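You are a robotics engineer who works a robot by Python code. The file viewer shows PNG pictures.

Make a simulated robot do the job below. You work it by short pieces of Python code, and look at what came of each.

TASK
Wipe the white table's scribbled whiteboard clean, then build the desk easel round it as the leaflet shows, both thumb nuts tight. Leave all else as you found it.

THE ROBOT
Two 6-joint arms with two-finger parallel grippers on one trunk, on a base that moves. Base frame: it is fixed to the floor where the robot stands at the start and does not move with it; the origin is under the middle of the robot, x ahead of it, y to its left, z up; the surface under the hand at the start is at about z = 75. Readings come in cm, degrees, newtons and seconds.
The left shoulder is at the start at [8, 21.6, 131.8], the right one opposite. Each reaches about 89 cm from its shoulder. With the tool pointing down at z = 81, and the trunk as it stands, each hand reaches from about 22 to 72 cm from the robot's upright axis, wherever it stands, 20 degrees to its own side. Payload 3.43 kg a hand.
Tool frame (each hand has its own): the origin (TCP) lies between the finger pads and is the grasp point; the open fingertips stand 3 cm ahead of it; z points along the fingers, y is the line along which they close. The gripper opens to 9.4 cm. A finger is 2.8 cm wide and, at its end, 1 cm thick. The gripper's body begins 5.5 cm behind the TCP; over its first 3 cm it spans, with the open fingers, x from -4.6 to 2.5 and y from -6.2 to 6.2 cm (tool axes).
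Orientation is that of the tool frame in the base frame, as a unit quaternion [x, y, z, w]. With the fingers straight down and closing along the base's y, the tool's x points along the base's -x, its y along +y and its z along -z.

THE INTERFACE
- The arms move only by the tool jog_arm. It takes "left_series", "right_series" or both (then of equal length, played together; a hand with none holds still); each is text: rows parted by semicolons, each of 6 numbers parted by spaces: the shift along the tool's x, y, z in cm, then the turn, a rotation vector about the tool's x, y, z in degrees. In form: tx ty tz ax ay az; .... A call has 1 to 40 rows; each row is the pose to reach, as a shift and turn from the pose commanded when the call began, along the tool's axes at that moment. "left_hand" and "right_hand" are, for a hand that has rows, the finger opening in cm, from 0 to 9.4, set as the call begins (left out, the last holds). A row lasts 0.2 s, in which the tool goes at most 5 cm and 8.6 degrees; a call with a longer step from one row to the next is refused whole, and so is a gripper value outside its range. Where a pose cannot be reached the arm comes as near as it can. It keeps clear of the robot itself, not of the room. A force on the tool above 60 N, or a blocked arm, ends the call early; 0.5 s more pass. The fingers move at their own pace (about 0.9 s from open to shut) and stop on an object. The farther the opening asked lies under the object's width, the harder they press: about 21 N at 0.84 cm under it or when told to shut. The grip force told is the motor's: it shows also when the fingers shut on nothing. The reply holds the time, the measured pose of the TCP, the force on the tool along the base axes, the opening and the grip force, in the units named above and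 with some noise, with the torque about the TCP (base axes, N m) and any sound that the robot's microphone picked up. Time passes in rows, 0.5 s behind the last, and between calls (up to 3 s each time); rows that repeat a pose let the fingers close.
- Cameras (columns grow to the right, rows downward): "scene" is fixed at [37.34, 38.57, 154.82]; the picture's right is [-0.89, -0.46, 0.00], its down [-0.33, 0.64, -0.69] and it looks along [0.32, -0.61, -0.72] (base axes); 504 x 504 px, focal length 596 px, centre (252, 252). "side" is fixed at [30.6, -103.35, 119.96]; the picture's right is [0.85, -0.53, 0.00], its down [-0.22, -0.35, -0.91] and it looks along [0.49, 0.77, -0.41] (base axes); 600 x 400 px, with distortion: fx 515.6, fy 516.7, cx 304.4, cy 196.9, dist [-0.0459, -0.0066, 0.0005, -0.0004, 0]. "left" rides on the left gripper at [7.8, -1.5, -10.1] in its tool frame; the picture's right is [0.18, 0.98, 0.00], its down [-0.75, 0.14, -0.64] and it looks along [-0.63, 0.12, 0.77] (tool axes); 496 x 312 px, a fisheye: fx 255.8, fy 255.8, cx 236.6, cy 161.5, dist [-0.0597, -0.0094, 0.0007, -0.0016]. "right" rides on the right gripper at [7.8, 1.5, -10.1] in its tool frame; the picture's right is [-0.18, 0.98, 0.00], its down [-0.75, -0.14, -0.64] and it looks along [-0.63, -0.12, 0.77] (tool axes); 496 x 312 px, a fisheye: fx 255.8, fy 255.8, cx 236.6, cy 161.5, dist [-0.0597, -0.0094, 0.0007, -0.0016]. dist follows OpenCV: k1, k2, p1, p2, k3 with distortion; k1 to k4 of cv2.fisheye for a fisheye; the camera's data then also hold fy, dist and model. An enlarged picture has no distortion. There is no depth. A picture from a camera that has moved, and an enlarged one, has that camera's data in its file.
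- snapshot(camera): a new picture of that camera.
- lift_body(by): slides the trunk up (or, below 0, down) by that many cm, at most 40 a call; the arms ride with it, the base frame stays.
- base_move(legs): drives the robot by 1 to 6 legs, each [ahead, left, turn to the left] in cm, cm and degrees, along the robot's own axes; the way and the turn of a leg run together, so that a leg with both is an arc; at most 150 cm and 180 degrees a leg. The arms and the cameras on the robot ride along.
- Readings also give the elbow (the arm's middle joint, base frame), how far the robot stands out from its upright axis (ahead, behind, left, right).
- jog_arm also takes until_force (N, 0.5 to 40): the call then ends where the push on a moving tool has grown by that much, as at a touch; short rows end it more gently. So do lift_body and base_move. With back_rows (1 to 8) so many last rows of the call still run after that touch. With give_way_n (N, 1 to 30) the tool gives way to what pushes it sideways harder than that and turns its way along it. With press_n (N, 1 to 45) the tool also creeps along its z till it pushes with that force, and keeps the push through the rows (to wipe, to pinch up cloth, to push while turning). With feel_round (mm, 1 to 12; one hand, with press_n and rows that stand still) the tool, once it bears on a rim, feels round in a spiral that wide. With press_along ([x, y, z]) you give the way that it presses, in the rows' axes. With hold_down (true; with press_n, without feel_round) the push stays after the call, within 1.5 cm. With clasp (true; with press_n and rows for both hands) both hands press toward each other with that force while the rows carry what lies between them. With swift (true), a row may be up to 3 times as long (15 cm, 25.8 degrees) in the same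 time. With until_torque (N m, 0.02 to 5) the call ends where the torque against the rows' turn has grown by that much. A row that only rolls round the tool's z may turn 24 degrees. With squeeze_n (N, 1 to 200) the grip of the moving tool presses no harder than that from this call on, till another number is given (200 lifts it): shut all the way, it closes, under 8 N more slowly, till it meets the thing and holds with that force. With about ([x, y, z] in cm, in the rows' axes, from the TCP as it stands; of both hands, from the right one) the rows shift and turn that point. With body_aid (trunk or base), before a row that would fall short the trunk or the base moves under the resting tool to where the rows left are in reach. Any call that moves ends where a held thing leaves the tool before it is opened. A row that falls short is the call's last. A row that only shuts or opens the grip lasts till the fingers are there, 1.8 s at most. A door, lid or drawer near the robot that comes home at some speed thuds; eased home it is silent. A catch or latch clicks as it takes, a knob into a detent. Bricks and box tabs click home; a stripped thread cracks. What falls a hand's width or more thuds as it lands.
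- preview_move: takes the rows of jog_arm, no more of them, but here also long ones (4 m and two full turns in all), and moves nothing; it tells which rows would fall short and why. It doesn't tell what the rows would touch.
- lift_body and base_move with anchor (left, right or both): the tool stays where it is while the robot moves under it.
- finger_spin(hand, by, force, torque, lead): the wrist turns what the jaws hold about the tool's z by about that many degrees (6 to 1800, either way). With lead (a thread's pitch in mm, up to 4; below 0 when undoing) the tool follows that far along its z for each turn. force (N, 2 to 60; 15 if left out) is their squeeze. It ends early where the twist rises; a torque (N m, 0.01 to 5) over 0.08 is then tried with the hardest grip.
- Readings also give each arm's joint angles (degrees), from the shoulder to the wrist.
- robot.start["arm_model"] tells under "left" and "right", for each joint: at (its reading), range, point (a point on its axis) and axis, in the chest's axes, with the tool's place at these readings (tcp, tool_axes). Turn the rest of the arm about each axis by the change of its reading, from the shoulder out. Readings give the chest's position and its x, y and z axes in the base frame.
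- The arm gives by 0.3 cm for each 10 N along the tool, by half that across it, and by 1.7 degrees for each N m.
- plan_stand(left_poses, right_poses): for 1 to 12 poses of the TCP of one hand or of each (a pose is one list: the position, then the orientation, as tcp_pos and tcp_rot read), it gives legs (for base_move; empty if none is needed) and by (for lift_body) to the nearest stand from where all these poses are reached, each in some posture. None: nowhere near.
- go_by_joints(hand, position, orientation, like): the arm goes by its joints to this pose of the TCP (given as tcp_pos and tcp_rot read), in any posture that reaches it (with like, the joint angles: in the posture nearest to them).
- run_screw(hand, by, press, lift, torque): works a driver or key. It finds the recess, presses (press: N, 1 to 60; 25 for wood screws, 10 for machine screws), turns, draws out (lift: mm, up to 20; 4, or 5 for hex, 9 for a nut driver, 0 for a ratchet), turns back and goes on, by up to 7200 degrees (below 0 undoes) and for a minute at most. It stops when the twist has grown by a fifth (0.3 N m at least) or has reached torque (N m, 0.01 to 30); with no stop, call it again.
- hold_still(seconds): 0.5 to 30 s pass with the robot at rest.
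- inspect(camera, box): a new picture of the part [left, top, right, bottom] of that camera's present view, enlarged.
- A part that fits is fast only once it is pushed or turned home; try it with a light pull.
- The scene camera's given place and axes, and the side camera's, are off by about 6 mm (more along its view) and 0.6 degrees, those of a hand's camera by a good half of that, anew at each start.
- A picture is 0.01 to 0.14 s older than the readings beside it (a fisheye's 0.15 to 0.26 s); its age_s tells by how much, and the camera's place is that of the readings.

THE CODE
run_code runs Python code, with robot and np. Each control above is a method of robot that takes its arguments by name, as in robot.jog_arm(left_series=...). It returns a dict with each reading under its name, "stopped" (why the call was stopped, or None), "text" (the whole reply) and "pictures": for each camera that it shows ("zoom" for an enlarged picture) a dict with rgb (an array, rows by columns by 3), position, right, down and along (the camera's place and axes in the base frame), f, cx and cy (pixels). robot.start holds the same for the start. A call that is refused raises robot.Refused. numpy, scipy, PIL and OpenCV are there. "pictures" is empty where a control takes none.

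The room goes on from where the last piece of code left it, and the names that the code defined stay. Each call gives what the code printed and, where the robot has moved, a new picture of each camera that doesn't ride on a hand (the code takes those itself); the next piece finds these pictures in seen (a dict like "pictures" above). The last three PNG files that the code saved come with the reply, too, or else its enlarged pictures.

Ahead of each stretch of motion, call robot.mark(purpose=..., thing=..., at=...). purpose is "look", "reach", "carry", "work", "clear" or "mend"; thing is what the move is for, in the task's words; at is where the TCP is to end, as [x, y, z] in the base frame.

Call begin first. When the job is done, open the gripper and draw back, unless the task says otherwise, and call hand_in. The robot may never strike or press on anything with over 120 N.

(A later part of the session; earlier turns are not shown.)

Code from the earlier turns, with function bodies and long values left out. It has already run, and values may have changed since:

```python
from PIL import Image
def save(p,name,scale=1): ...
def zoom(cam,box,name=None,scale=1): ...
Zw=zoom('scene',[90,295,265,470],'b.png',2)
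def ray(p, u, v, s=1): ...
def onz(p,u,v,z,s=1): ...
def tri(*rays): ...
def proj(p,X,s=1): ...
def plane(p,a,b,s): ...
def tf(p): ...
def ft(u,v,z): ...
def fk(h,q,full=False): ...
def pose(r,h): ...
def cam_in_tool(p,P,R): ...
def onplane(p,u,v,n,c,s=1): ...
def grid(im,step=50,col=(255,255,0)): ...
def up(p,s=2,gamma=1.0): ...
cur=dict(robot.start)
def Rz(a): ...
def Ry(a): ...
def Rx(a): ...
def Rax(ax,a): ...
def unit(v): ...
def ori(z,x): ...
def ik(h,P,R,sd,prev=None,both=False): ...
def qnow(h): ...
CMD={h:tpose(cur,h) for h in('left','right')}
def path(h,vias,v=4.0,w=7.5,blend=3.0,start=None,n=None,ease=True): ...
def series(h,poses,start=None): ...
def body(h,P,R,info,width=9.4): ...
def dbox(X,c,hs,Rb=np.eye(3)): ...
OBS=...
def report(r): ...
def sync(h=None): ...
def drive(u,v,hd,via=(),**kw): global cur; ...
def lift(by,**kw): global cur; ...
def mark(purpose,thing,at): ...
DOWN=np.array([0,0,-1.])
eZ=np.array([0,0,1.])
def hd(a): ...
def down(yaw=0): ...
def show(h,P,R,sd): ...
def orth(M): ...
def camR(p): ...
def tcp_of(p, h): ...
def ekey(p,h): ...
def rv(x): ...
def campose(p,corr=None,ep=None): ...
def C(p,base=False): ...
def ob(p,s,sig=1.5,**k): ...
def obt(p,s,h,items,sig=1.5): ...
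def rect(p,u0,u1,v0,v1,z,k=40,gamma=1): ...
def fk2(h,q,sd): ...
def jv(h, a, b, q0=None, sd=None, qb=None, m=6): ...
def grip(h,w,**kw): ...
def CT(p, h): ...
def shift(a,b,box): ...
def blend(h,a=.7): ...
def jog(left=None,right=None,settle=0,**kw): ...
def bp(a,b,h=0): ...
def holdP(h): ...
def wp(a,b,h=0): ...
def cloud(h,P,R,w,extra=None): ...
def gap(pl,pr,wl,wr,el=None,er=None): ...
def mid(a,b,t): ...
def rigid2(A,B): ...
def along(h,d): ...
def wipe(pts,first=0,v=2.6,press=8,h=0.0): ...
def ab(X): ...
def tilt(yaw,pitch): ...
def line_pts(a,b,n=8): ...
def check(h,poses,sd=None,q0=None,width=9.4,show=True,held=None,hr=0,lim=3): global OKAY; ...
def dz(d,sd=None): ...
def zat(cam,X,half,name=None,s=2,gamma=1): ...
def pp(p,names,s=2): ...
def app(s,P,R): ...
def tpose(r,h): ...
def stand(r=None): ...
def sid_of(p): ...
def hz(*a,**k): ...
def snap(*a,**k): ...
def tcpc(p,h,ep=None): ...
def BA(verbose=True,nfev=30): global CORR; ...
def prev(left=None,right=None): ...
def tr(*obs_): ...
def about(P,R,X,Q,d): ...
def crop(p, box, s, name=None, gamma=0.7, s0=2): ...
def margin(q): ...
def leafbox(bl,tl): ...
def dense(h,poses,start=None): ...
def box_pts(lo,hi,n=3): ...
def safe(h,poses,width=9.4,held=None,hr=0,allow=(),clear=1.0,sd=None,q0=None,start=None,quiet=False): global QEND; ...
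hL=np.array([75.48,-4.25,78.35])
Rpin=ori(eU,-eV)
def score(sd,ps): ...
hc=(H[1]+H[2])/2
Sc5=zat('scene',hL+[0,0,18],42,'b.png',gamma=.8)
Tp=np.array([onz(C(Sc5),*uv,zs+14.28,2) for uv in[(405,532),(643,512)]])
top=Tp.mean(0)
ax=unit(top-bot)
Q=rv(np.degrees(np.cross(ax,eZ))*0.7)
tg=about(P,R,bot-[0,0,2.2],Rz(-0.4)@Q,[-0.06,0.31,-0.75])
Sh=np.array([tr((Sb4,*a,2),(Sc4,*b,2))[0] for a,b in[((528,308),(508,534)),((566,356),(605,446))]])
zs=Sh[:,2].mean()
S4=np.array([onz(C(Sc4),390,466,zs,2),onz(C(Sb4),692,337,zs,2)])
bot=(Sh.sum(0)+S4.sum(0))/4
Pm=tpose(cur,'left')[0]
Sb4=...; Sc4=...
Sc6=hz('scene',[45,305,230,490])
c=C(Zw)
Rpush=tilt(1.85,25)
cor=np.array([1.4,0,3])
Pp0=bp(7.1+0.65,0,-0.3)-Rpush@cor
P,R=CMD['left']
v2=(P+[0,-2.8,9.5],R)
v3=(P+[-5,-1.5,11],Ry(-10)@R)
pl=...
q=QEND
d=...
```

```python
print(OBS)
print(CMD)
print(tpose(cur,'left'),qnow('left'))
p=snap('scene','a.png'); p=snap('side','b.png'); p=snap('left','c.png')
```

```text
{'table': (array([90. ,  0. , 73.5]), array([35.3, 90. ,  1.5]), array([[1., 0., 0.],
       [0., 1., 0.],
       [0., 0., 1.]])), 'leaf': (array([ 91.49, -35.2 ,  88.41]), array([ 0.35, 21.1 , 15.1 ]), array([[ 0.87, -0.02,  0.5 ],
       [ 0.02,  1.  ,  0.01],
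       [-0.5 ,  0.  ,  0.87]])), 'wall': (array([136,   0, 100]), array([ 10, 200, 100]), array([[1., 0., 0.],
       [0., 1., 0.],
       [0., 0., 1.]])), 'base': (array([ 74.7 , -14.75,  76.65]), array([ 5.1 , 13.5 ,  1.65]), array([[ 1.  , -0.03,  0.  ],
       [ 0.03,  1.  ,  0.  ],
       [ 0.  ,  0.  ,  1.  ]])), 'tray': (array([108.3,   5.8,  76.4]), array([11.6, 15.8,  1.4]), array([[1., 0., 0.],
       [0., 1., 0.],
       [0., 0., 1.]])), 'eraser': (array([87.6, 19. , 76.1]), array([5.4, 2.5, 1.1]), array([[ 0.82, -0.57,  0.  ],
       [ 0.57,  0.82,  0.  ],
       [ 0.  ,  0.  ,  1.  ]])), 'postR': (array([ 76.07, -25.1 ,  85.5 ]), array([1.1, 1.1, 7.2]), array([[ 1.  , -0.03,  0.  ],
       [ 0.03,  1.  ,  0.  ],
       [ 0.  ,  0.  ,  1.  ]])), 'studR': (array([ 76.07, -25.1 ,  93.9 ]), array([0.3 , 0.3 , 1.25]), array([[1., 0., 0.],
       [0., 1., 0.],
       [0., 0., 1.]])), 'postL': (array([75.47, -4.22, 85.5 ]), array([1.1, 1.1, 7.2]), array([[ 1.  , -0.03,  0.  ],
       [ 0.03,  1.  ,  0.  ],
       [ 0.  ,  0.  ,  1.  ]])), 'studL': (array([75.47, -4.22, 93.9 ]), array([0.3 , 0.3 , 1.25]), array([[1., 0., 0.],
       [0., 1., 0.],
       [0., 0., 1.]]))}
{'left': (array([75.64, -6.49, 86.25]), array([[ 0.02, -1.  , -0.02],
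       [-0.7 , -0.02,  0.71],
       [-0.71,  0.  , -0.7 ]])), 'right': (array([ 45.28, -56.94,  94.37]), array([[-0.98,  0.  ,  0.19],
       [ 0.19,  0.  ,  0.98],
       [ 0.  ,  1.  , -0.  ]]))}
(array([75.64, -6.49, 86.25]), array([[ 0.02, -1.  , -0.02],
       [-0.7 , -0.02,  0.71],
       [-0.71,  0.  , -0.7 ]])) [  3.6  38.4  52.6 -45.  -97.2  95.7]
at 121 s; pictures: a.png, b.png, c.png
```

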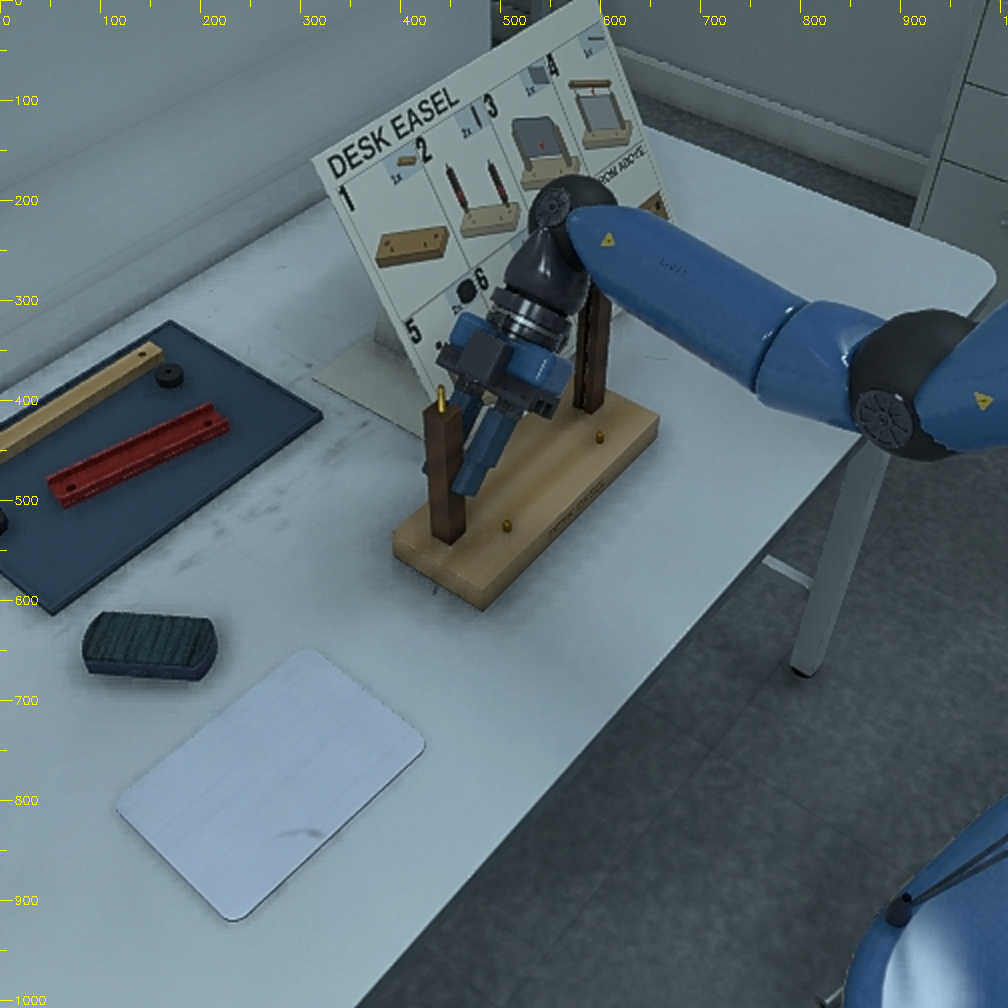

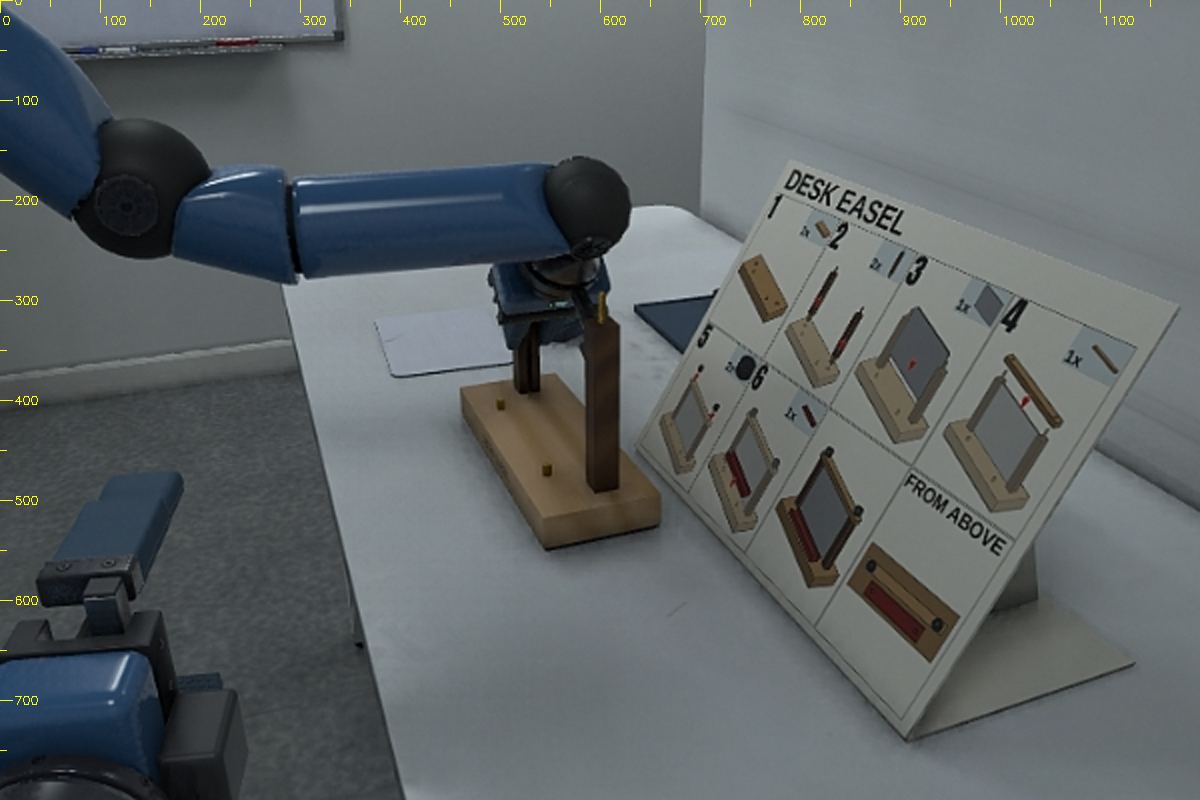

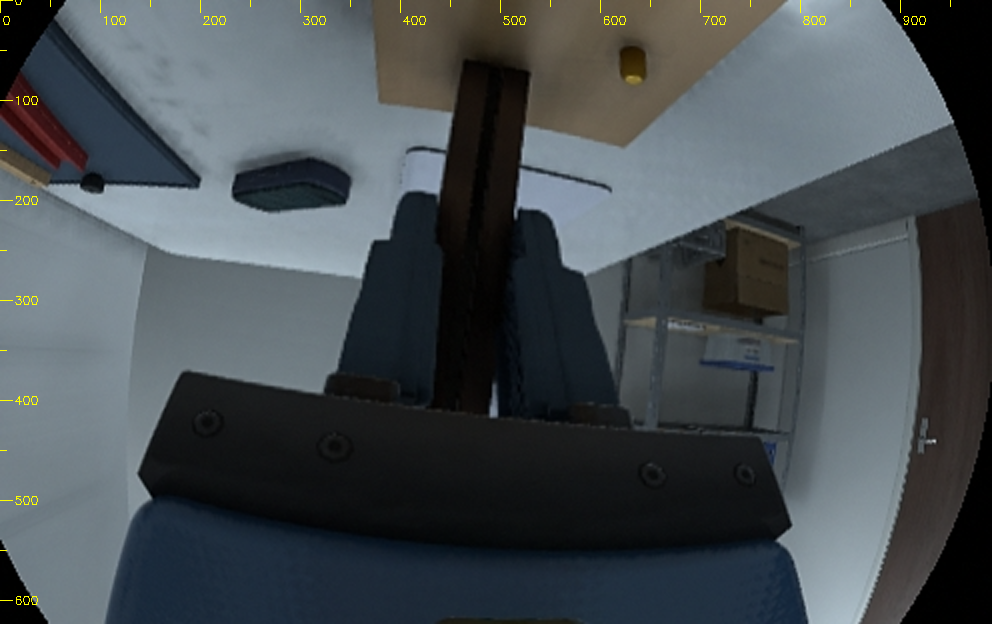

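```python
P,R=CMD['left'];P=np.array(P)
def mk(vs): return [CMD['left']]*2+path('left',vs,blend=2)
cands={
'A':[(P+[0,-0.4,7],R),(P+[0,-2.2,11.5],R),(P+[-4,-2.0,14],Ry(-8)@R),((70,6,101),mid((P,R),(P,Rpush),.5)[1]),(Pp0+[0,0,14],Rpush)],
'B':[(P+[0,0,5],R),(P+[0,0,14],R),((74,4,102),mid((P,R),(P,Rpush),.35)[1]),(Pp0+[0,0,14],Rpush)],
'C':[(P+[0,-.3,6],R),(P+[0,-1,14.2],R),((73,5,102),mid((P,R),(P,Rpush),.4)[1]),(Pp0+[0,0,14],Rpush)],
}
for k,vs in cands.items():
    print(k);ps=mk(vs);safe('left',ps,width=4.8,allow=())
```

```text
A
left NOT OK rows 21 margin 1.8 reach 3.9 qmin [   1.   25.   51.  -51. -113.  -31.] qmax [ 44.  49. 107.  13. -79.  96.] qend [ 44.  49.  51.  13. -79. -31.] 
   near {('fing', 'postL'): (1.2, 4), ('cam', 'postR'): (0.8, 4), ('wrist', 'studR'): (2.4, 0), ('fore', 'postR'): (3.0, 1), ('fore', 'studR'): (1.2, 1), ('cam', 'studR'): (1.4, 5), ('fing', 'studL'): (2.0, 4)} BAD {('cam', 'postR'): (0.8, 4)}
B
left OK rows 20 margin 4.4 reach 3.9 qmin [   3.   32.   51.  -49. -111.  -31.] qmax [ 44.  49.  95.  13. -79.  96.] qend [ 44.  49.  51.  13. -79. -31.] 
   near {('fing', 'postL'): (1.2, 5), ('cam', 'postR'): (1.1, 0), ('wrist', 'studR'): (2.4, 0), ('fore', 'postR'): (3.0, 1), ('fore', 'studR'): (1.2, 1), ('cam', 'studR'): (2.1, 3), ('fing', 'studL'): (2.0, 5)}  
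C
left NOT OK rows 20 margin 3.5 reach 3.9 qmin [   3.   31.   51.  -49. -112.  -31.] qmax [ 44.  49.  98.  13. -79.  96.] qend [ 44.  49.  51.  13. -79. -31.] 
   near {('fing', 'postL'): (1.2, 4), ('cam', 'postR'): (0.9, 4), ('wrist', 'studR'): (2.4, 0), ('fore', 'postR'): (3.0, 1), ('fore', 'studR'): (1.2, 1), ('cam', 'studR'): (1.7, 4), ('fing', 'studL'): (2.0, 4)} BAD {('cam', 'postR'): (0.9, 4)}
at 121 s; pictures: none, as the robot has not moved
```

```python
ps=mk(cands['B'])
k=next(i for i,(p_,r_) in enumerate(ps) if p_[2]>99.5 and p_[1]>-3)
print(k,len(ps),ps[k][0])
if safe('left',ps,width=4.8) and prev(left=ps):
    mark('clear','left post',Pp0+[0,0,14])
    r=jog(left=ps,lw=4.8)
    print(tpose(cur,'left'))
    p=snap('left','c.png')
```

```text
7 20 [ 75.03  -2.57 100.9 ]
left OK rows 20 margin 4.4 reach 3.9 qmin [   3.   32.   51.  -49. -111.  -31.] qmax [ 44.  49.  95.  13. -79.  96.] qend [ 44.  49.  51.  13. -79. -31.] 
   near {('fing', 'postL'): (1.2, 5), ('cam', 'postR'): (1.1, 0), ('wrist', 'studR'): (2.4, 0), ('fore', 'postR'): (3.0, 1), ('fore', 'studR'): (1.2, 1), ('cam', 'studR'): (2.1, 3), ('fing', 'studL'): (2.0, 5)}  
preview: every row is in reach
t 126.4 stopped: None
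  left P [79.02 20.43 92.24] err [-0.25 -0.14 -0.07] [0.  0.1 0.1] F [-0.3 -0.1  0.8] T [ 0.01  0.01 -0.06] w 4.74 g 0.0 q [ 45.  48.  54.  13. -80. -31.]
  right P [ 45.33 -56.84  94.42] err [0.05 0.1  0.05] [-0.2  0.1 -0.1] F [ 1.1 -0.5  0.3] T [-0.05 -0.02  0.01] w 9.4 g 0.0 q [  24.    2.   95.   93. -114.    8.]
  stand [  7.16 -32.98 -11.   130.01] {"left joints allow a turn about the tool's z of": [140.0, -200.0]}
(array([79.02, 20.43, 92.24]), array([[-0.91, -0.03,  0.42],
       [-0.03,  1.  ,  0.02],
       [-0.42,  0.  , -0.91]]))
at 126 s; pictures: scene, side, c.png
```

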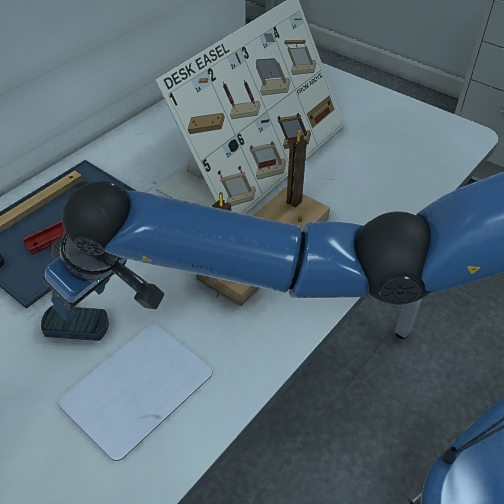

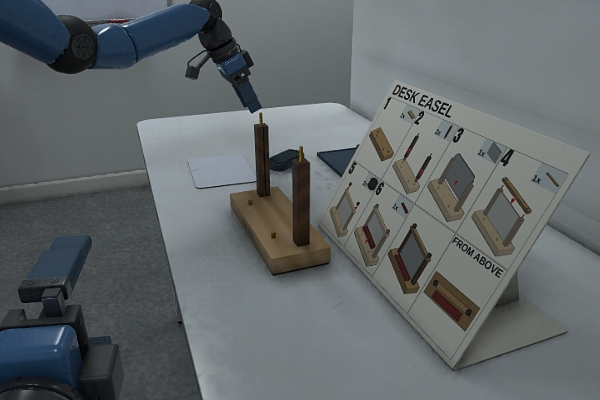

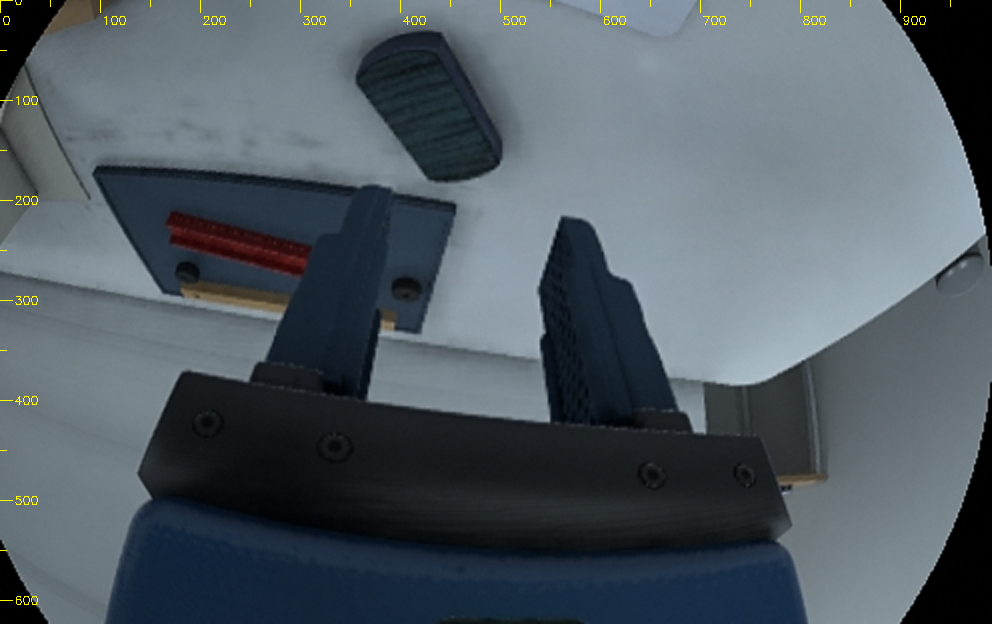

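```python
p=snap('scene')
for nm,(a,b) in {'fl':(7.1,9.775),'fr':(7.1,-9.775),'nl':(-7.1,9.775),'nr':(-7.1,-9.775)}.items(): print(nm,bp(a,b,0.3),proj(C(p),bp(a,b,0.3),2) if True else '')
z=zat('scene',[71.5,20.3,75.3],90,'a.png')
sd=stand().copy();sd[3]-=10
P0,R0=CMD['left'];st=(np.array(P0)-[0,0,10],R0)
d=-hd(1.85)
Pp1=Pp0+d*14.05
ps=path('left',[(Pp0,Rpush),(Pp1,Rpush)],start=st,blend=0)
print(Pp1);safe('left',ps,sd=sd,start=st,allow=('fing',))
```

```text
fl [78.3  30.32 75.6 ] [109.92 811.76]
fr [78.93 10.78 75.6 ] [298.05 641.51]
nl [64.11 29.86 75.6 ] [246.07 926.68]
nr [64.74 10.32 75.6 ] [430.55 732.12]
[65.22 20.12 78.31]
left NOT OK rows 7 margin 23.8 reach 2.7 qmin [ 44.  26.  45.  13. -91. -37.] qmax [ 53.  48.  85.  16. -72. -31.] qend [ 53.  26.  85.  16. -91. -37.] 
   near {('fing', 'eraser'): (1.0, 1), ('fing', 'table'): (0.0, 2)} BAD {('fing', 'table'): (0.0, 2)}
at 126 s; pictures: a.png
```

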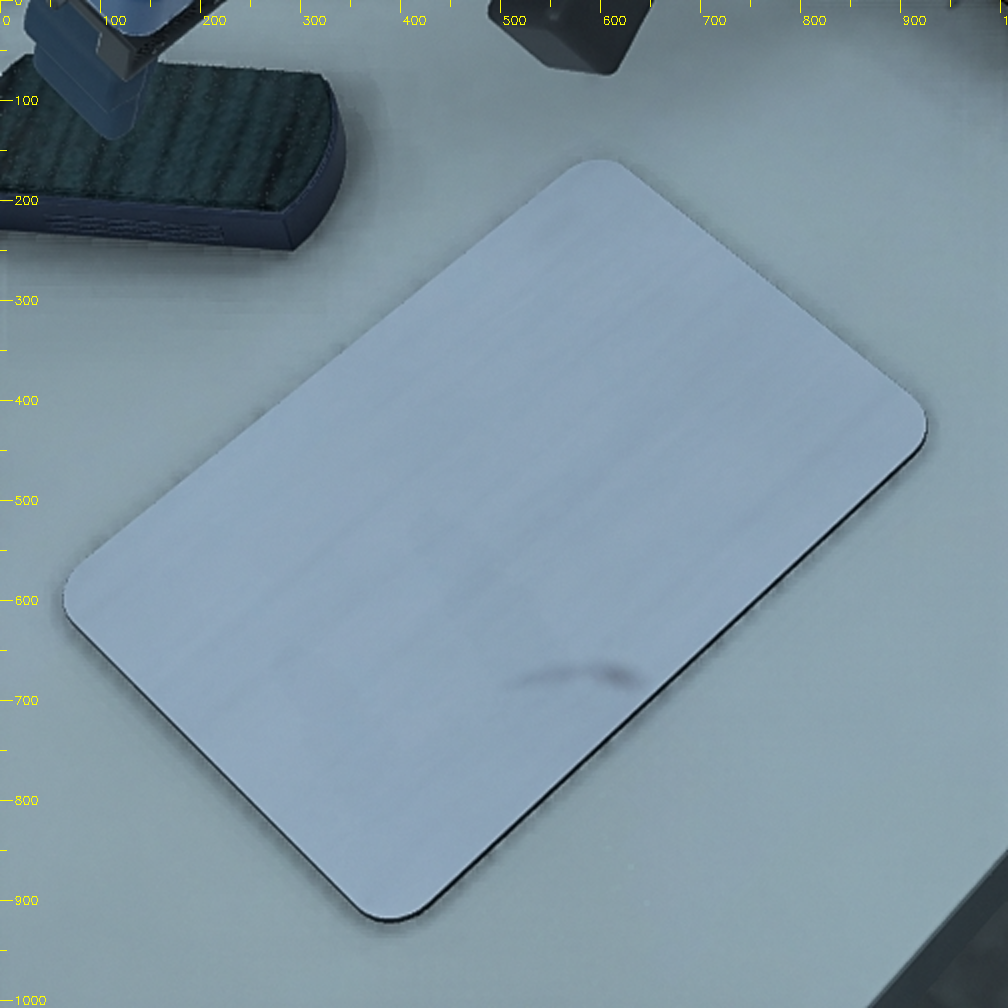

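```python
mark('reach','whiteboard',Pp0)
lift(-10)
ps=path('left',[(Pp0+[0.15,0,0.9],Rpush)])
if safe('left',ps,clear=0.6) and prev(left=ps):
    r=jog(left=ps,lw=9.4,settle=2)
    z=zat('scene',[79,20.5,75.3],55,'a.png')
    p=snap('left','c.png')
    zs=zat('side',[79,20.5,76],33,'b.png')
```

```text
t 128.2 stopped: None
  left P [78.95 20.4  82.36] err [0. 0. 0.] [0. 0. 0.] F [-0.6 -0.2 -0.5] T [0.03 0.03 0.02] w 4.74 g 0.0 q [ 45.  48.  54.  13. -80. -31.]
  right P [ 45.31 -56.78  84.46] err [0. 0. 0.] [0. 0. 0.] F [ 0.5  0.1 -0.2] T [ 0.01 -0.01  0.01] w 9.4 g 0.1 q [  23.    2.   95.   93. -114.    8.]
  stand [  7.09 -33.   -11.   120.15] {}
left OK rows 3 margin 36.0 reach 2.8 qmin [ 44.  48.  45.  13. -79. -33.] qmax [ 44.  49.  53.  13. -73. -31.] qend [ 44.  49.  45.  13. -73. -33.] 
   near {('fing', 'eraser'): (0.8, 2), ('fing', 'table'): (0.9, 2)}  
preview: every row is in reach
t 129.3 stopped: None
  left P [79.46 20.64 79.13] err [ 0.04  0.07 -0.08] [ 0.3 -0.4  0.2] F [ 0.2 -1.1  0.4] T [ 0.03  0.01 -0.02] w 9.39 g 0.1 q [ 44.  48.  46.  13. -73. -33.]
  right P [ 45.32 -56.79  84.42] err [ 0.01 -0.01 -0.04] [0. 0. 0.] F [-1.   0.8  1.2] T [-0.    0.02 -0.02] w 9.4 g 0.1 q [  23.    2.   95.   93. -114.    8.]
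  stand [  7.12 -33.   -11.   120.15] {'left_mean force': [0.15, -0.12, -0.04], 'right_mean force': [-0.23, 0.07, 0.28], "left joints allow a turn about the tool's z of": [140.0, -200.0]}
at 129 s; pictures: scene, side, a.png, c.png, b.png
```

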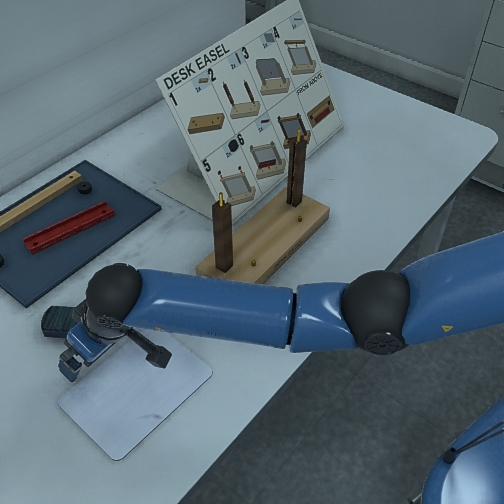

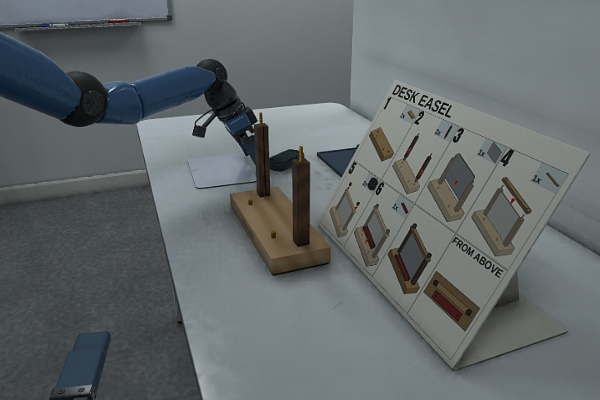

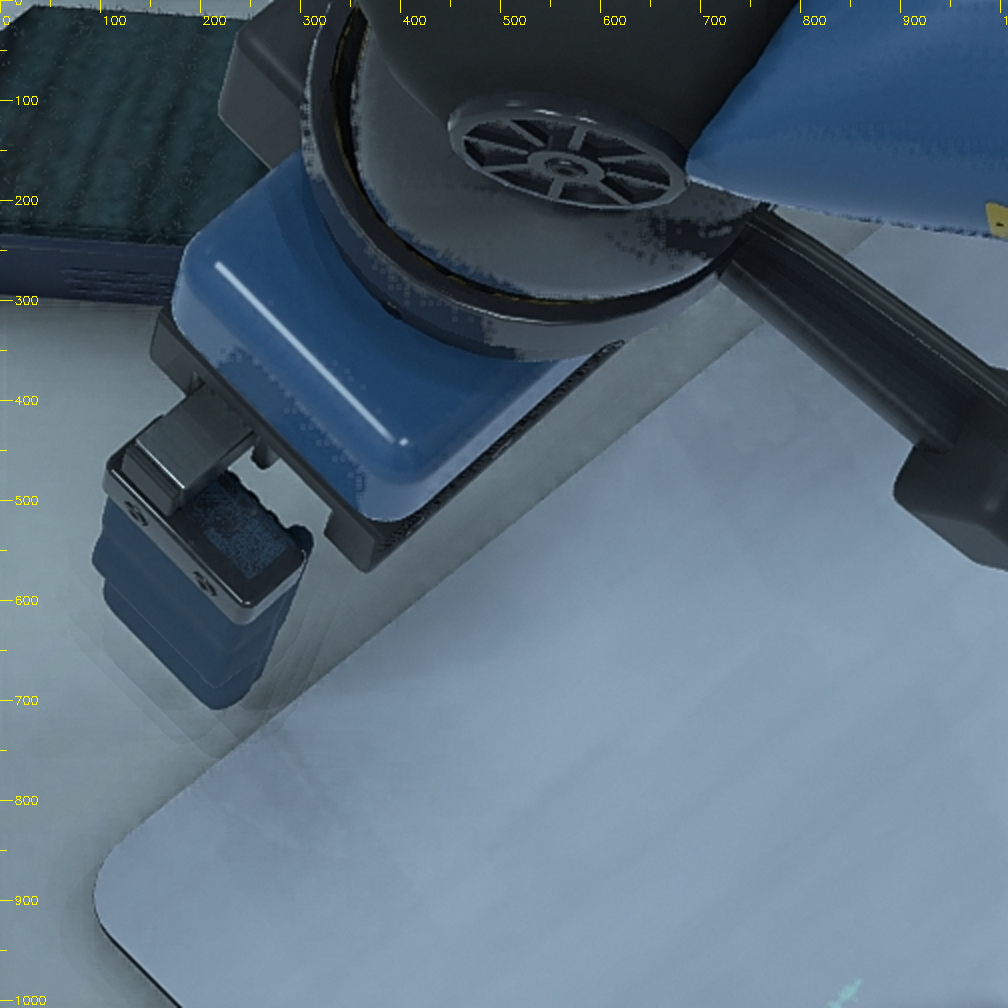

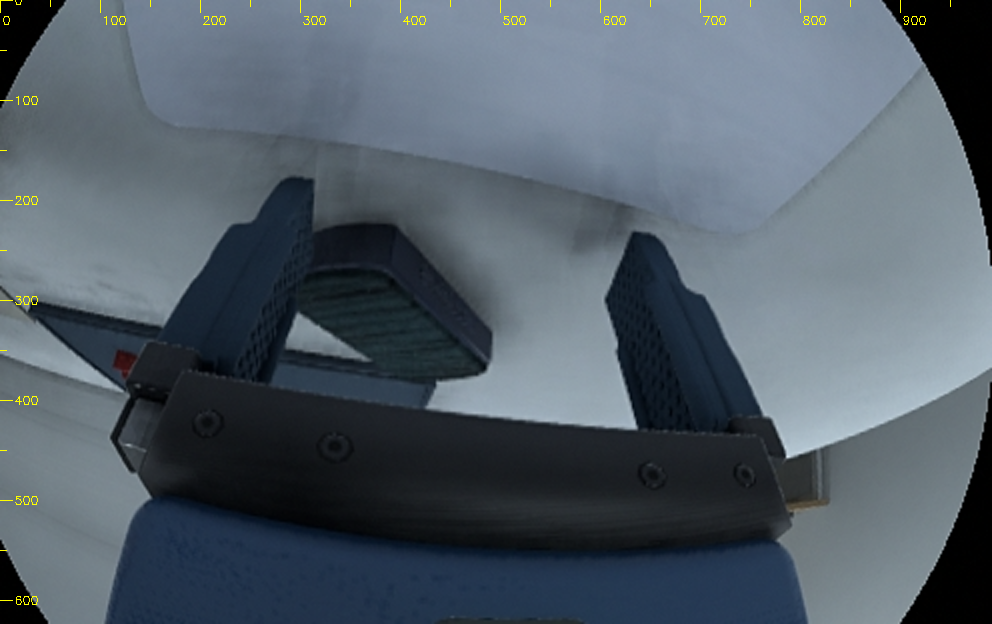

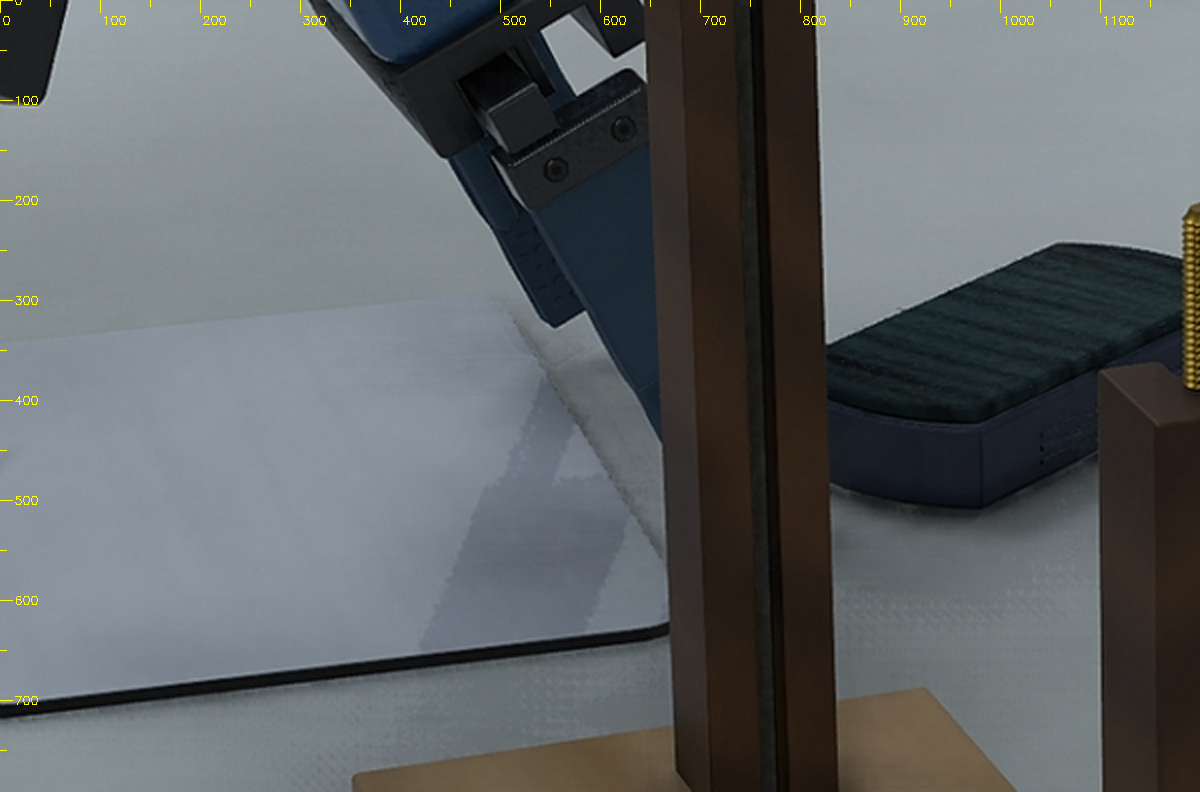

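```python
X=onz(C(z),845,990,75.3,2);print(X)
z2=zat('scene',X,42,'a.png')
z3=zat('side',[70,20,75.3],33,'b.png')
```

```text
[67.94 23.09 75.3 ]
at 129 s; pictures: a.png, b.png
```

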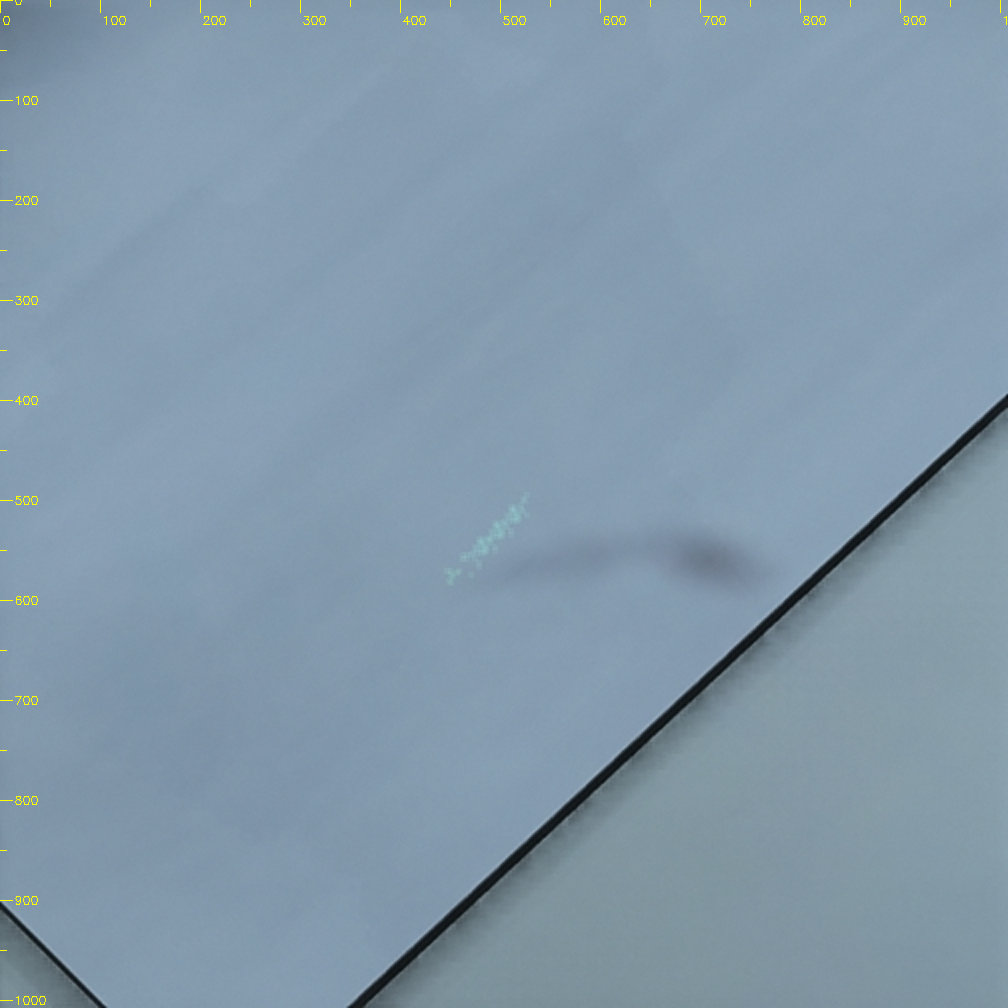

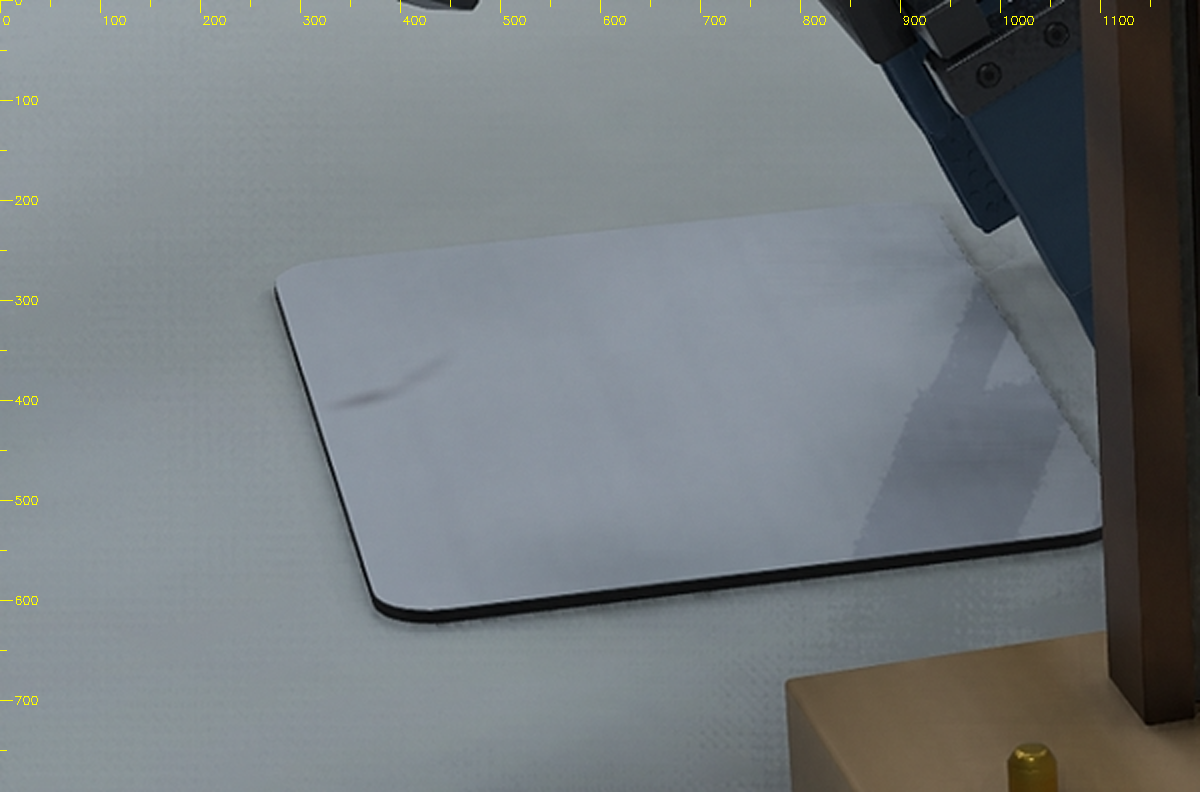

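```python
ps=[(Pp0+[0.15,0,h_],Rpush) for h_ in (0.5,0.2,0.0,-0.15,-0.3)]
r=jog(left=ps,until_force=2)
Pc,Rc=tpose(cur,'left');print(Pc,CMD['left'][0])
if r['stopped'] and Pc[2]<78.55:
    Pe=np.array([65.22,20.12,CMD['left'][0][2]])
    mark('work','whiteboard',Pe)
    P0=np.array(CMD['left'][0])
    ps=path('left',[(P0+d*1.0,Rpush)],v=0.5)+path('left',[(Pe,Rpush)],v=1.2,start=(P0+d*1.0,Rpush))
    print(len(ps))
    if prev(left=ps):
        r=jog(left=ps,press_n=2,press_along=along('left',DOWN),settle=1)
        p=snap('left','c.png')
        z=zat('scene',[58,20,75.3],95,'a.png')
```

```text
t 130.8 stopped: stopped in row 5 (left hand): the force on the tool changed by as much as was asked; the commanded pose now lies on the row's line, as far along as the tool got
  left P [79.42 20.6  78.27] err [0.01 0.03 0.26] [0.  0.2 0.2] F [-0.8  0.4  1. ] T [ 0.05 -0.01 -0.01] w 9.39 g 0.0 q [ 44.  49.  44.  13. -72. -33.]
  right P [ 45.32 -56.79  84.41] err [ 0.   -0.   -0.02] [0. 0. 0.] F [-0.5 -0.  -0.5] T [0.05 0.02 0.01] w 9.4 g 0.1 q [  23.    2.   95.   93. -114.    8.]
  stand [  7.11 -33.   -11.   120.15] {"left joints allow a turn about the tool's z of": [140.0, -200.0], 'stopped in row 5 (left hand)': "the force on the tool changed by as much as was asked; the commanded pose now lies on the row's line, as far along as the tool got"}
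[79.42 20.6  78.27] [79.42 20.6  78.27]
17
preview: every row is in reach
t 134.7 stopped: None
  left P [65.09 20.15 78.27] err [-0.13  0.03  0.  ] [ 0.  -0.1 -0.2] F [ 0.7 -0.2  2.3] T [-0.04  0.09  0.07] w 9.39 g 0.0 q [ 53.  26.  85.  16. -91. -37.]
  right P [ 45.25 -56.8   84.44] err [-0.07 -0.01  0.03] [0. 0. 0.] F [0.4 0.7 0.2] T [-0.02  0.04 -0.02] w 9.4 g 0.0 q [  23.    2.   95.   93. -114.    8.]
  stand [  7.12 -33.03 -11.   120.15] {"left joints allow a turn about the tool's z of": [130.0, -210.0]}
at 135 s; pictures: scene, side, c.png, a.png
```

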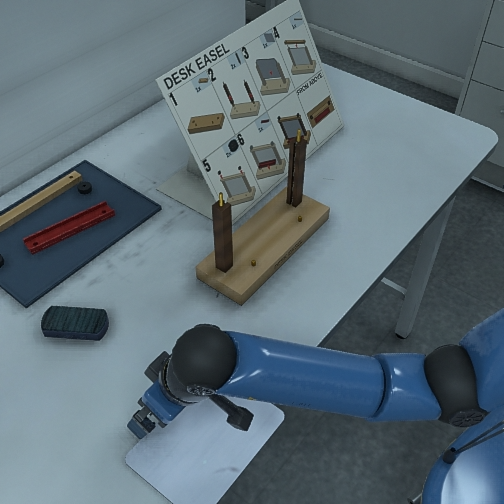

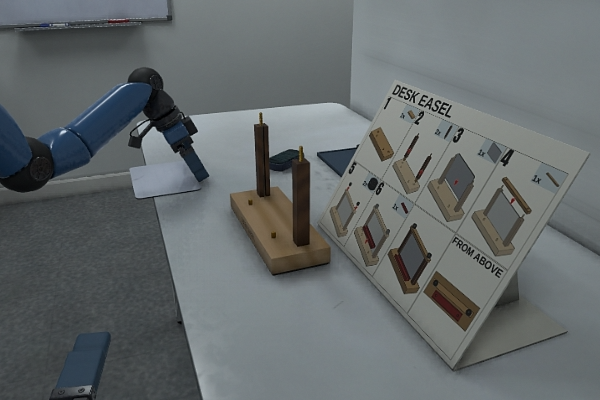

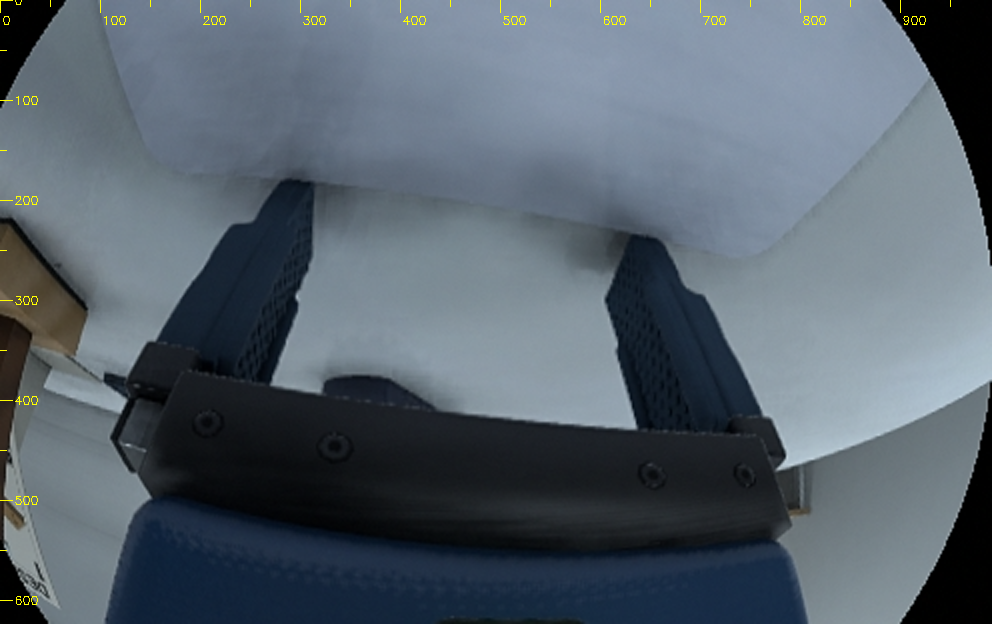

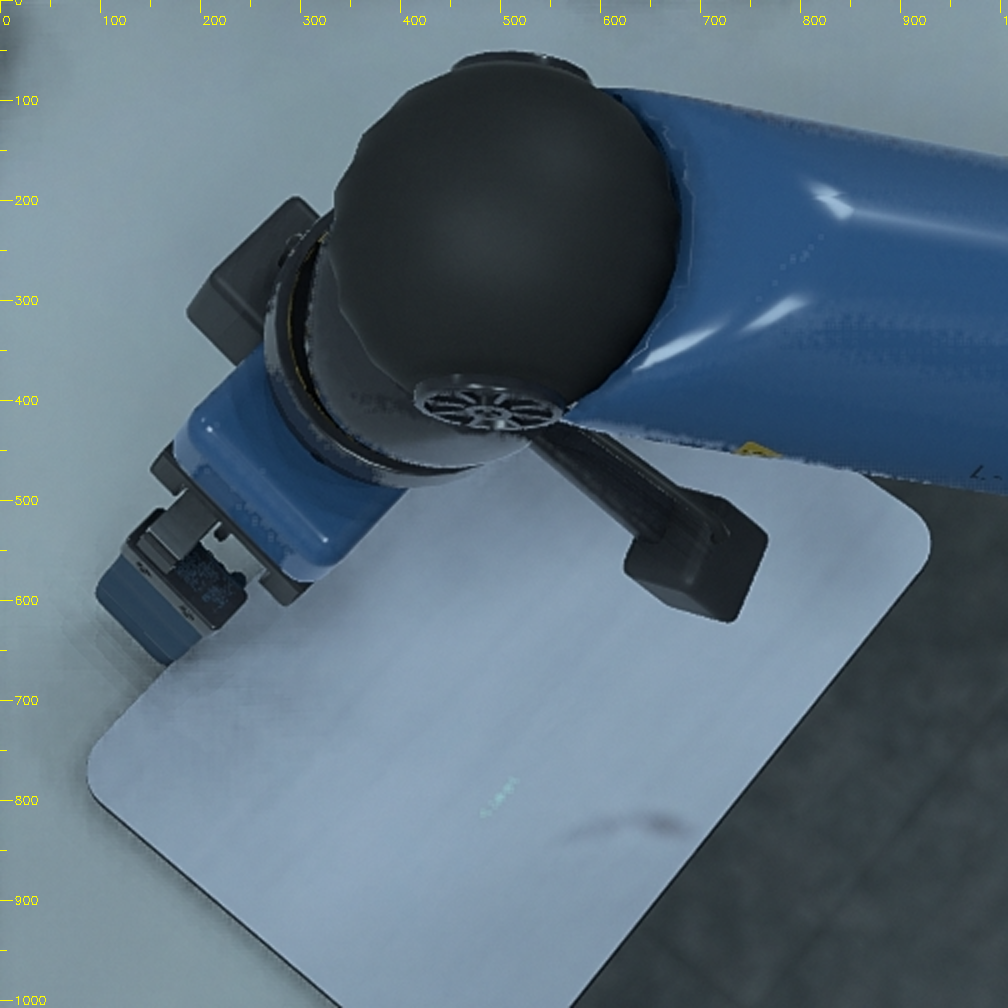

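```python
c=C(z)
near=[onz(c,*q,75.3,2) for q in [(590,980),(700,845),(800,722),(900,597)]]
leftE=[onz(c,*q,75.3,2) for q in [(120,818),(200,886),(320,988)]]
far=[onz(c,*q,75.3,2) for q in [(110,728),(160,675),(370,537),(420,490)]]
rightE=[onz(c,*q,75.3,2) for q in [(870,478),(905,503)]]
print('near',np.round(near,2));print('left',np.round(leftE,2));print('far',np.round(far,2));print('right',np.round(rightE,2))
zs=zat('side',[57,20,75.3],36,'b.png')
Image.fromarray(rect(z,48,68,8,32,75.3,k=45)).save('a.png')
```

```text
near [[50.76 24.93 75.3 ]
 [50.86 20.59 75.3 ]
 [50.95 16.41 75.3 ]
 [51.09 11.94 75.3 ]]
left [[62.8  29.52 75.3 ]
 [59.93 29.44 75.3 ]
 [55.78 29.32 75.3 ]]
far [[64.79 28.03 75.3 ]
 [64.86 26.19 75.3 ]
 [63.37 19.77 75.3 ]
 [63.3  17.87 75.3 ]]
right [[53.91  9.65 75.3 ]
 [52.69  9.64 75.3 ]]
at 135 s; pictures: b.png, a.png
```

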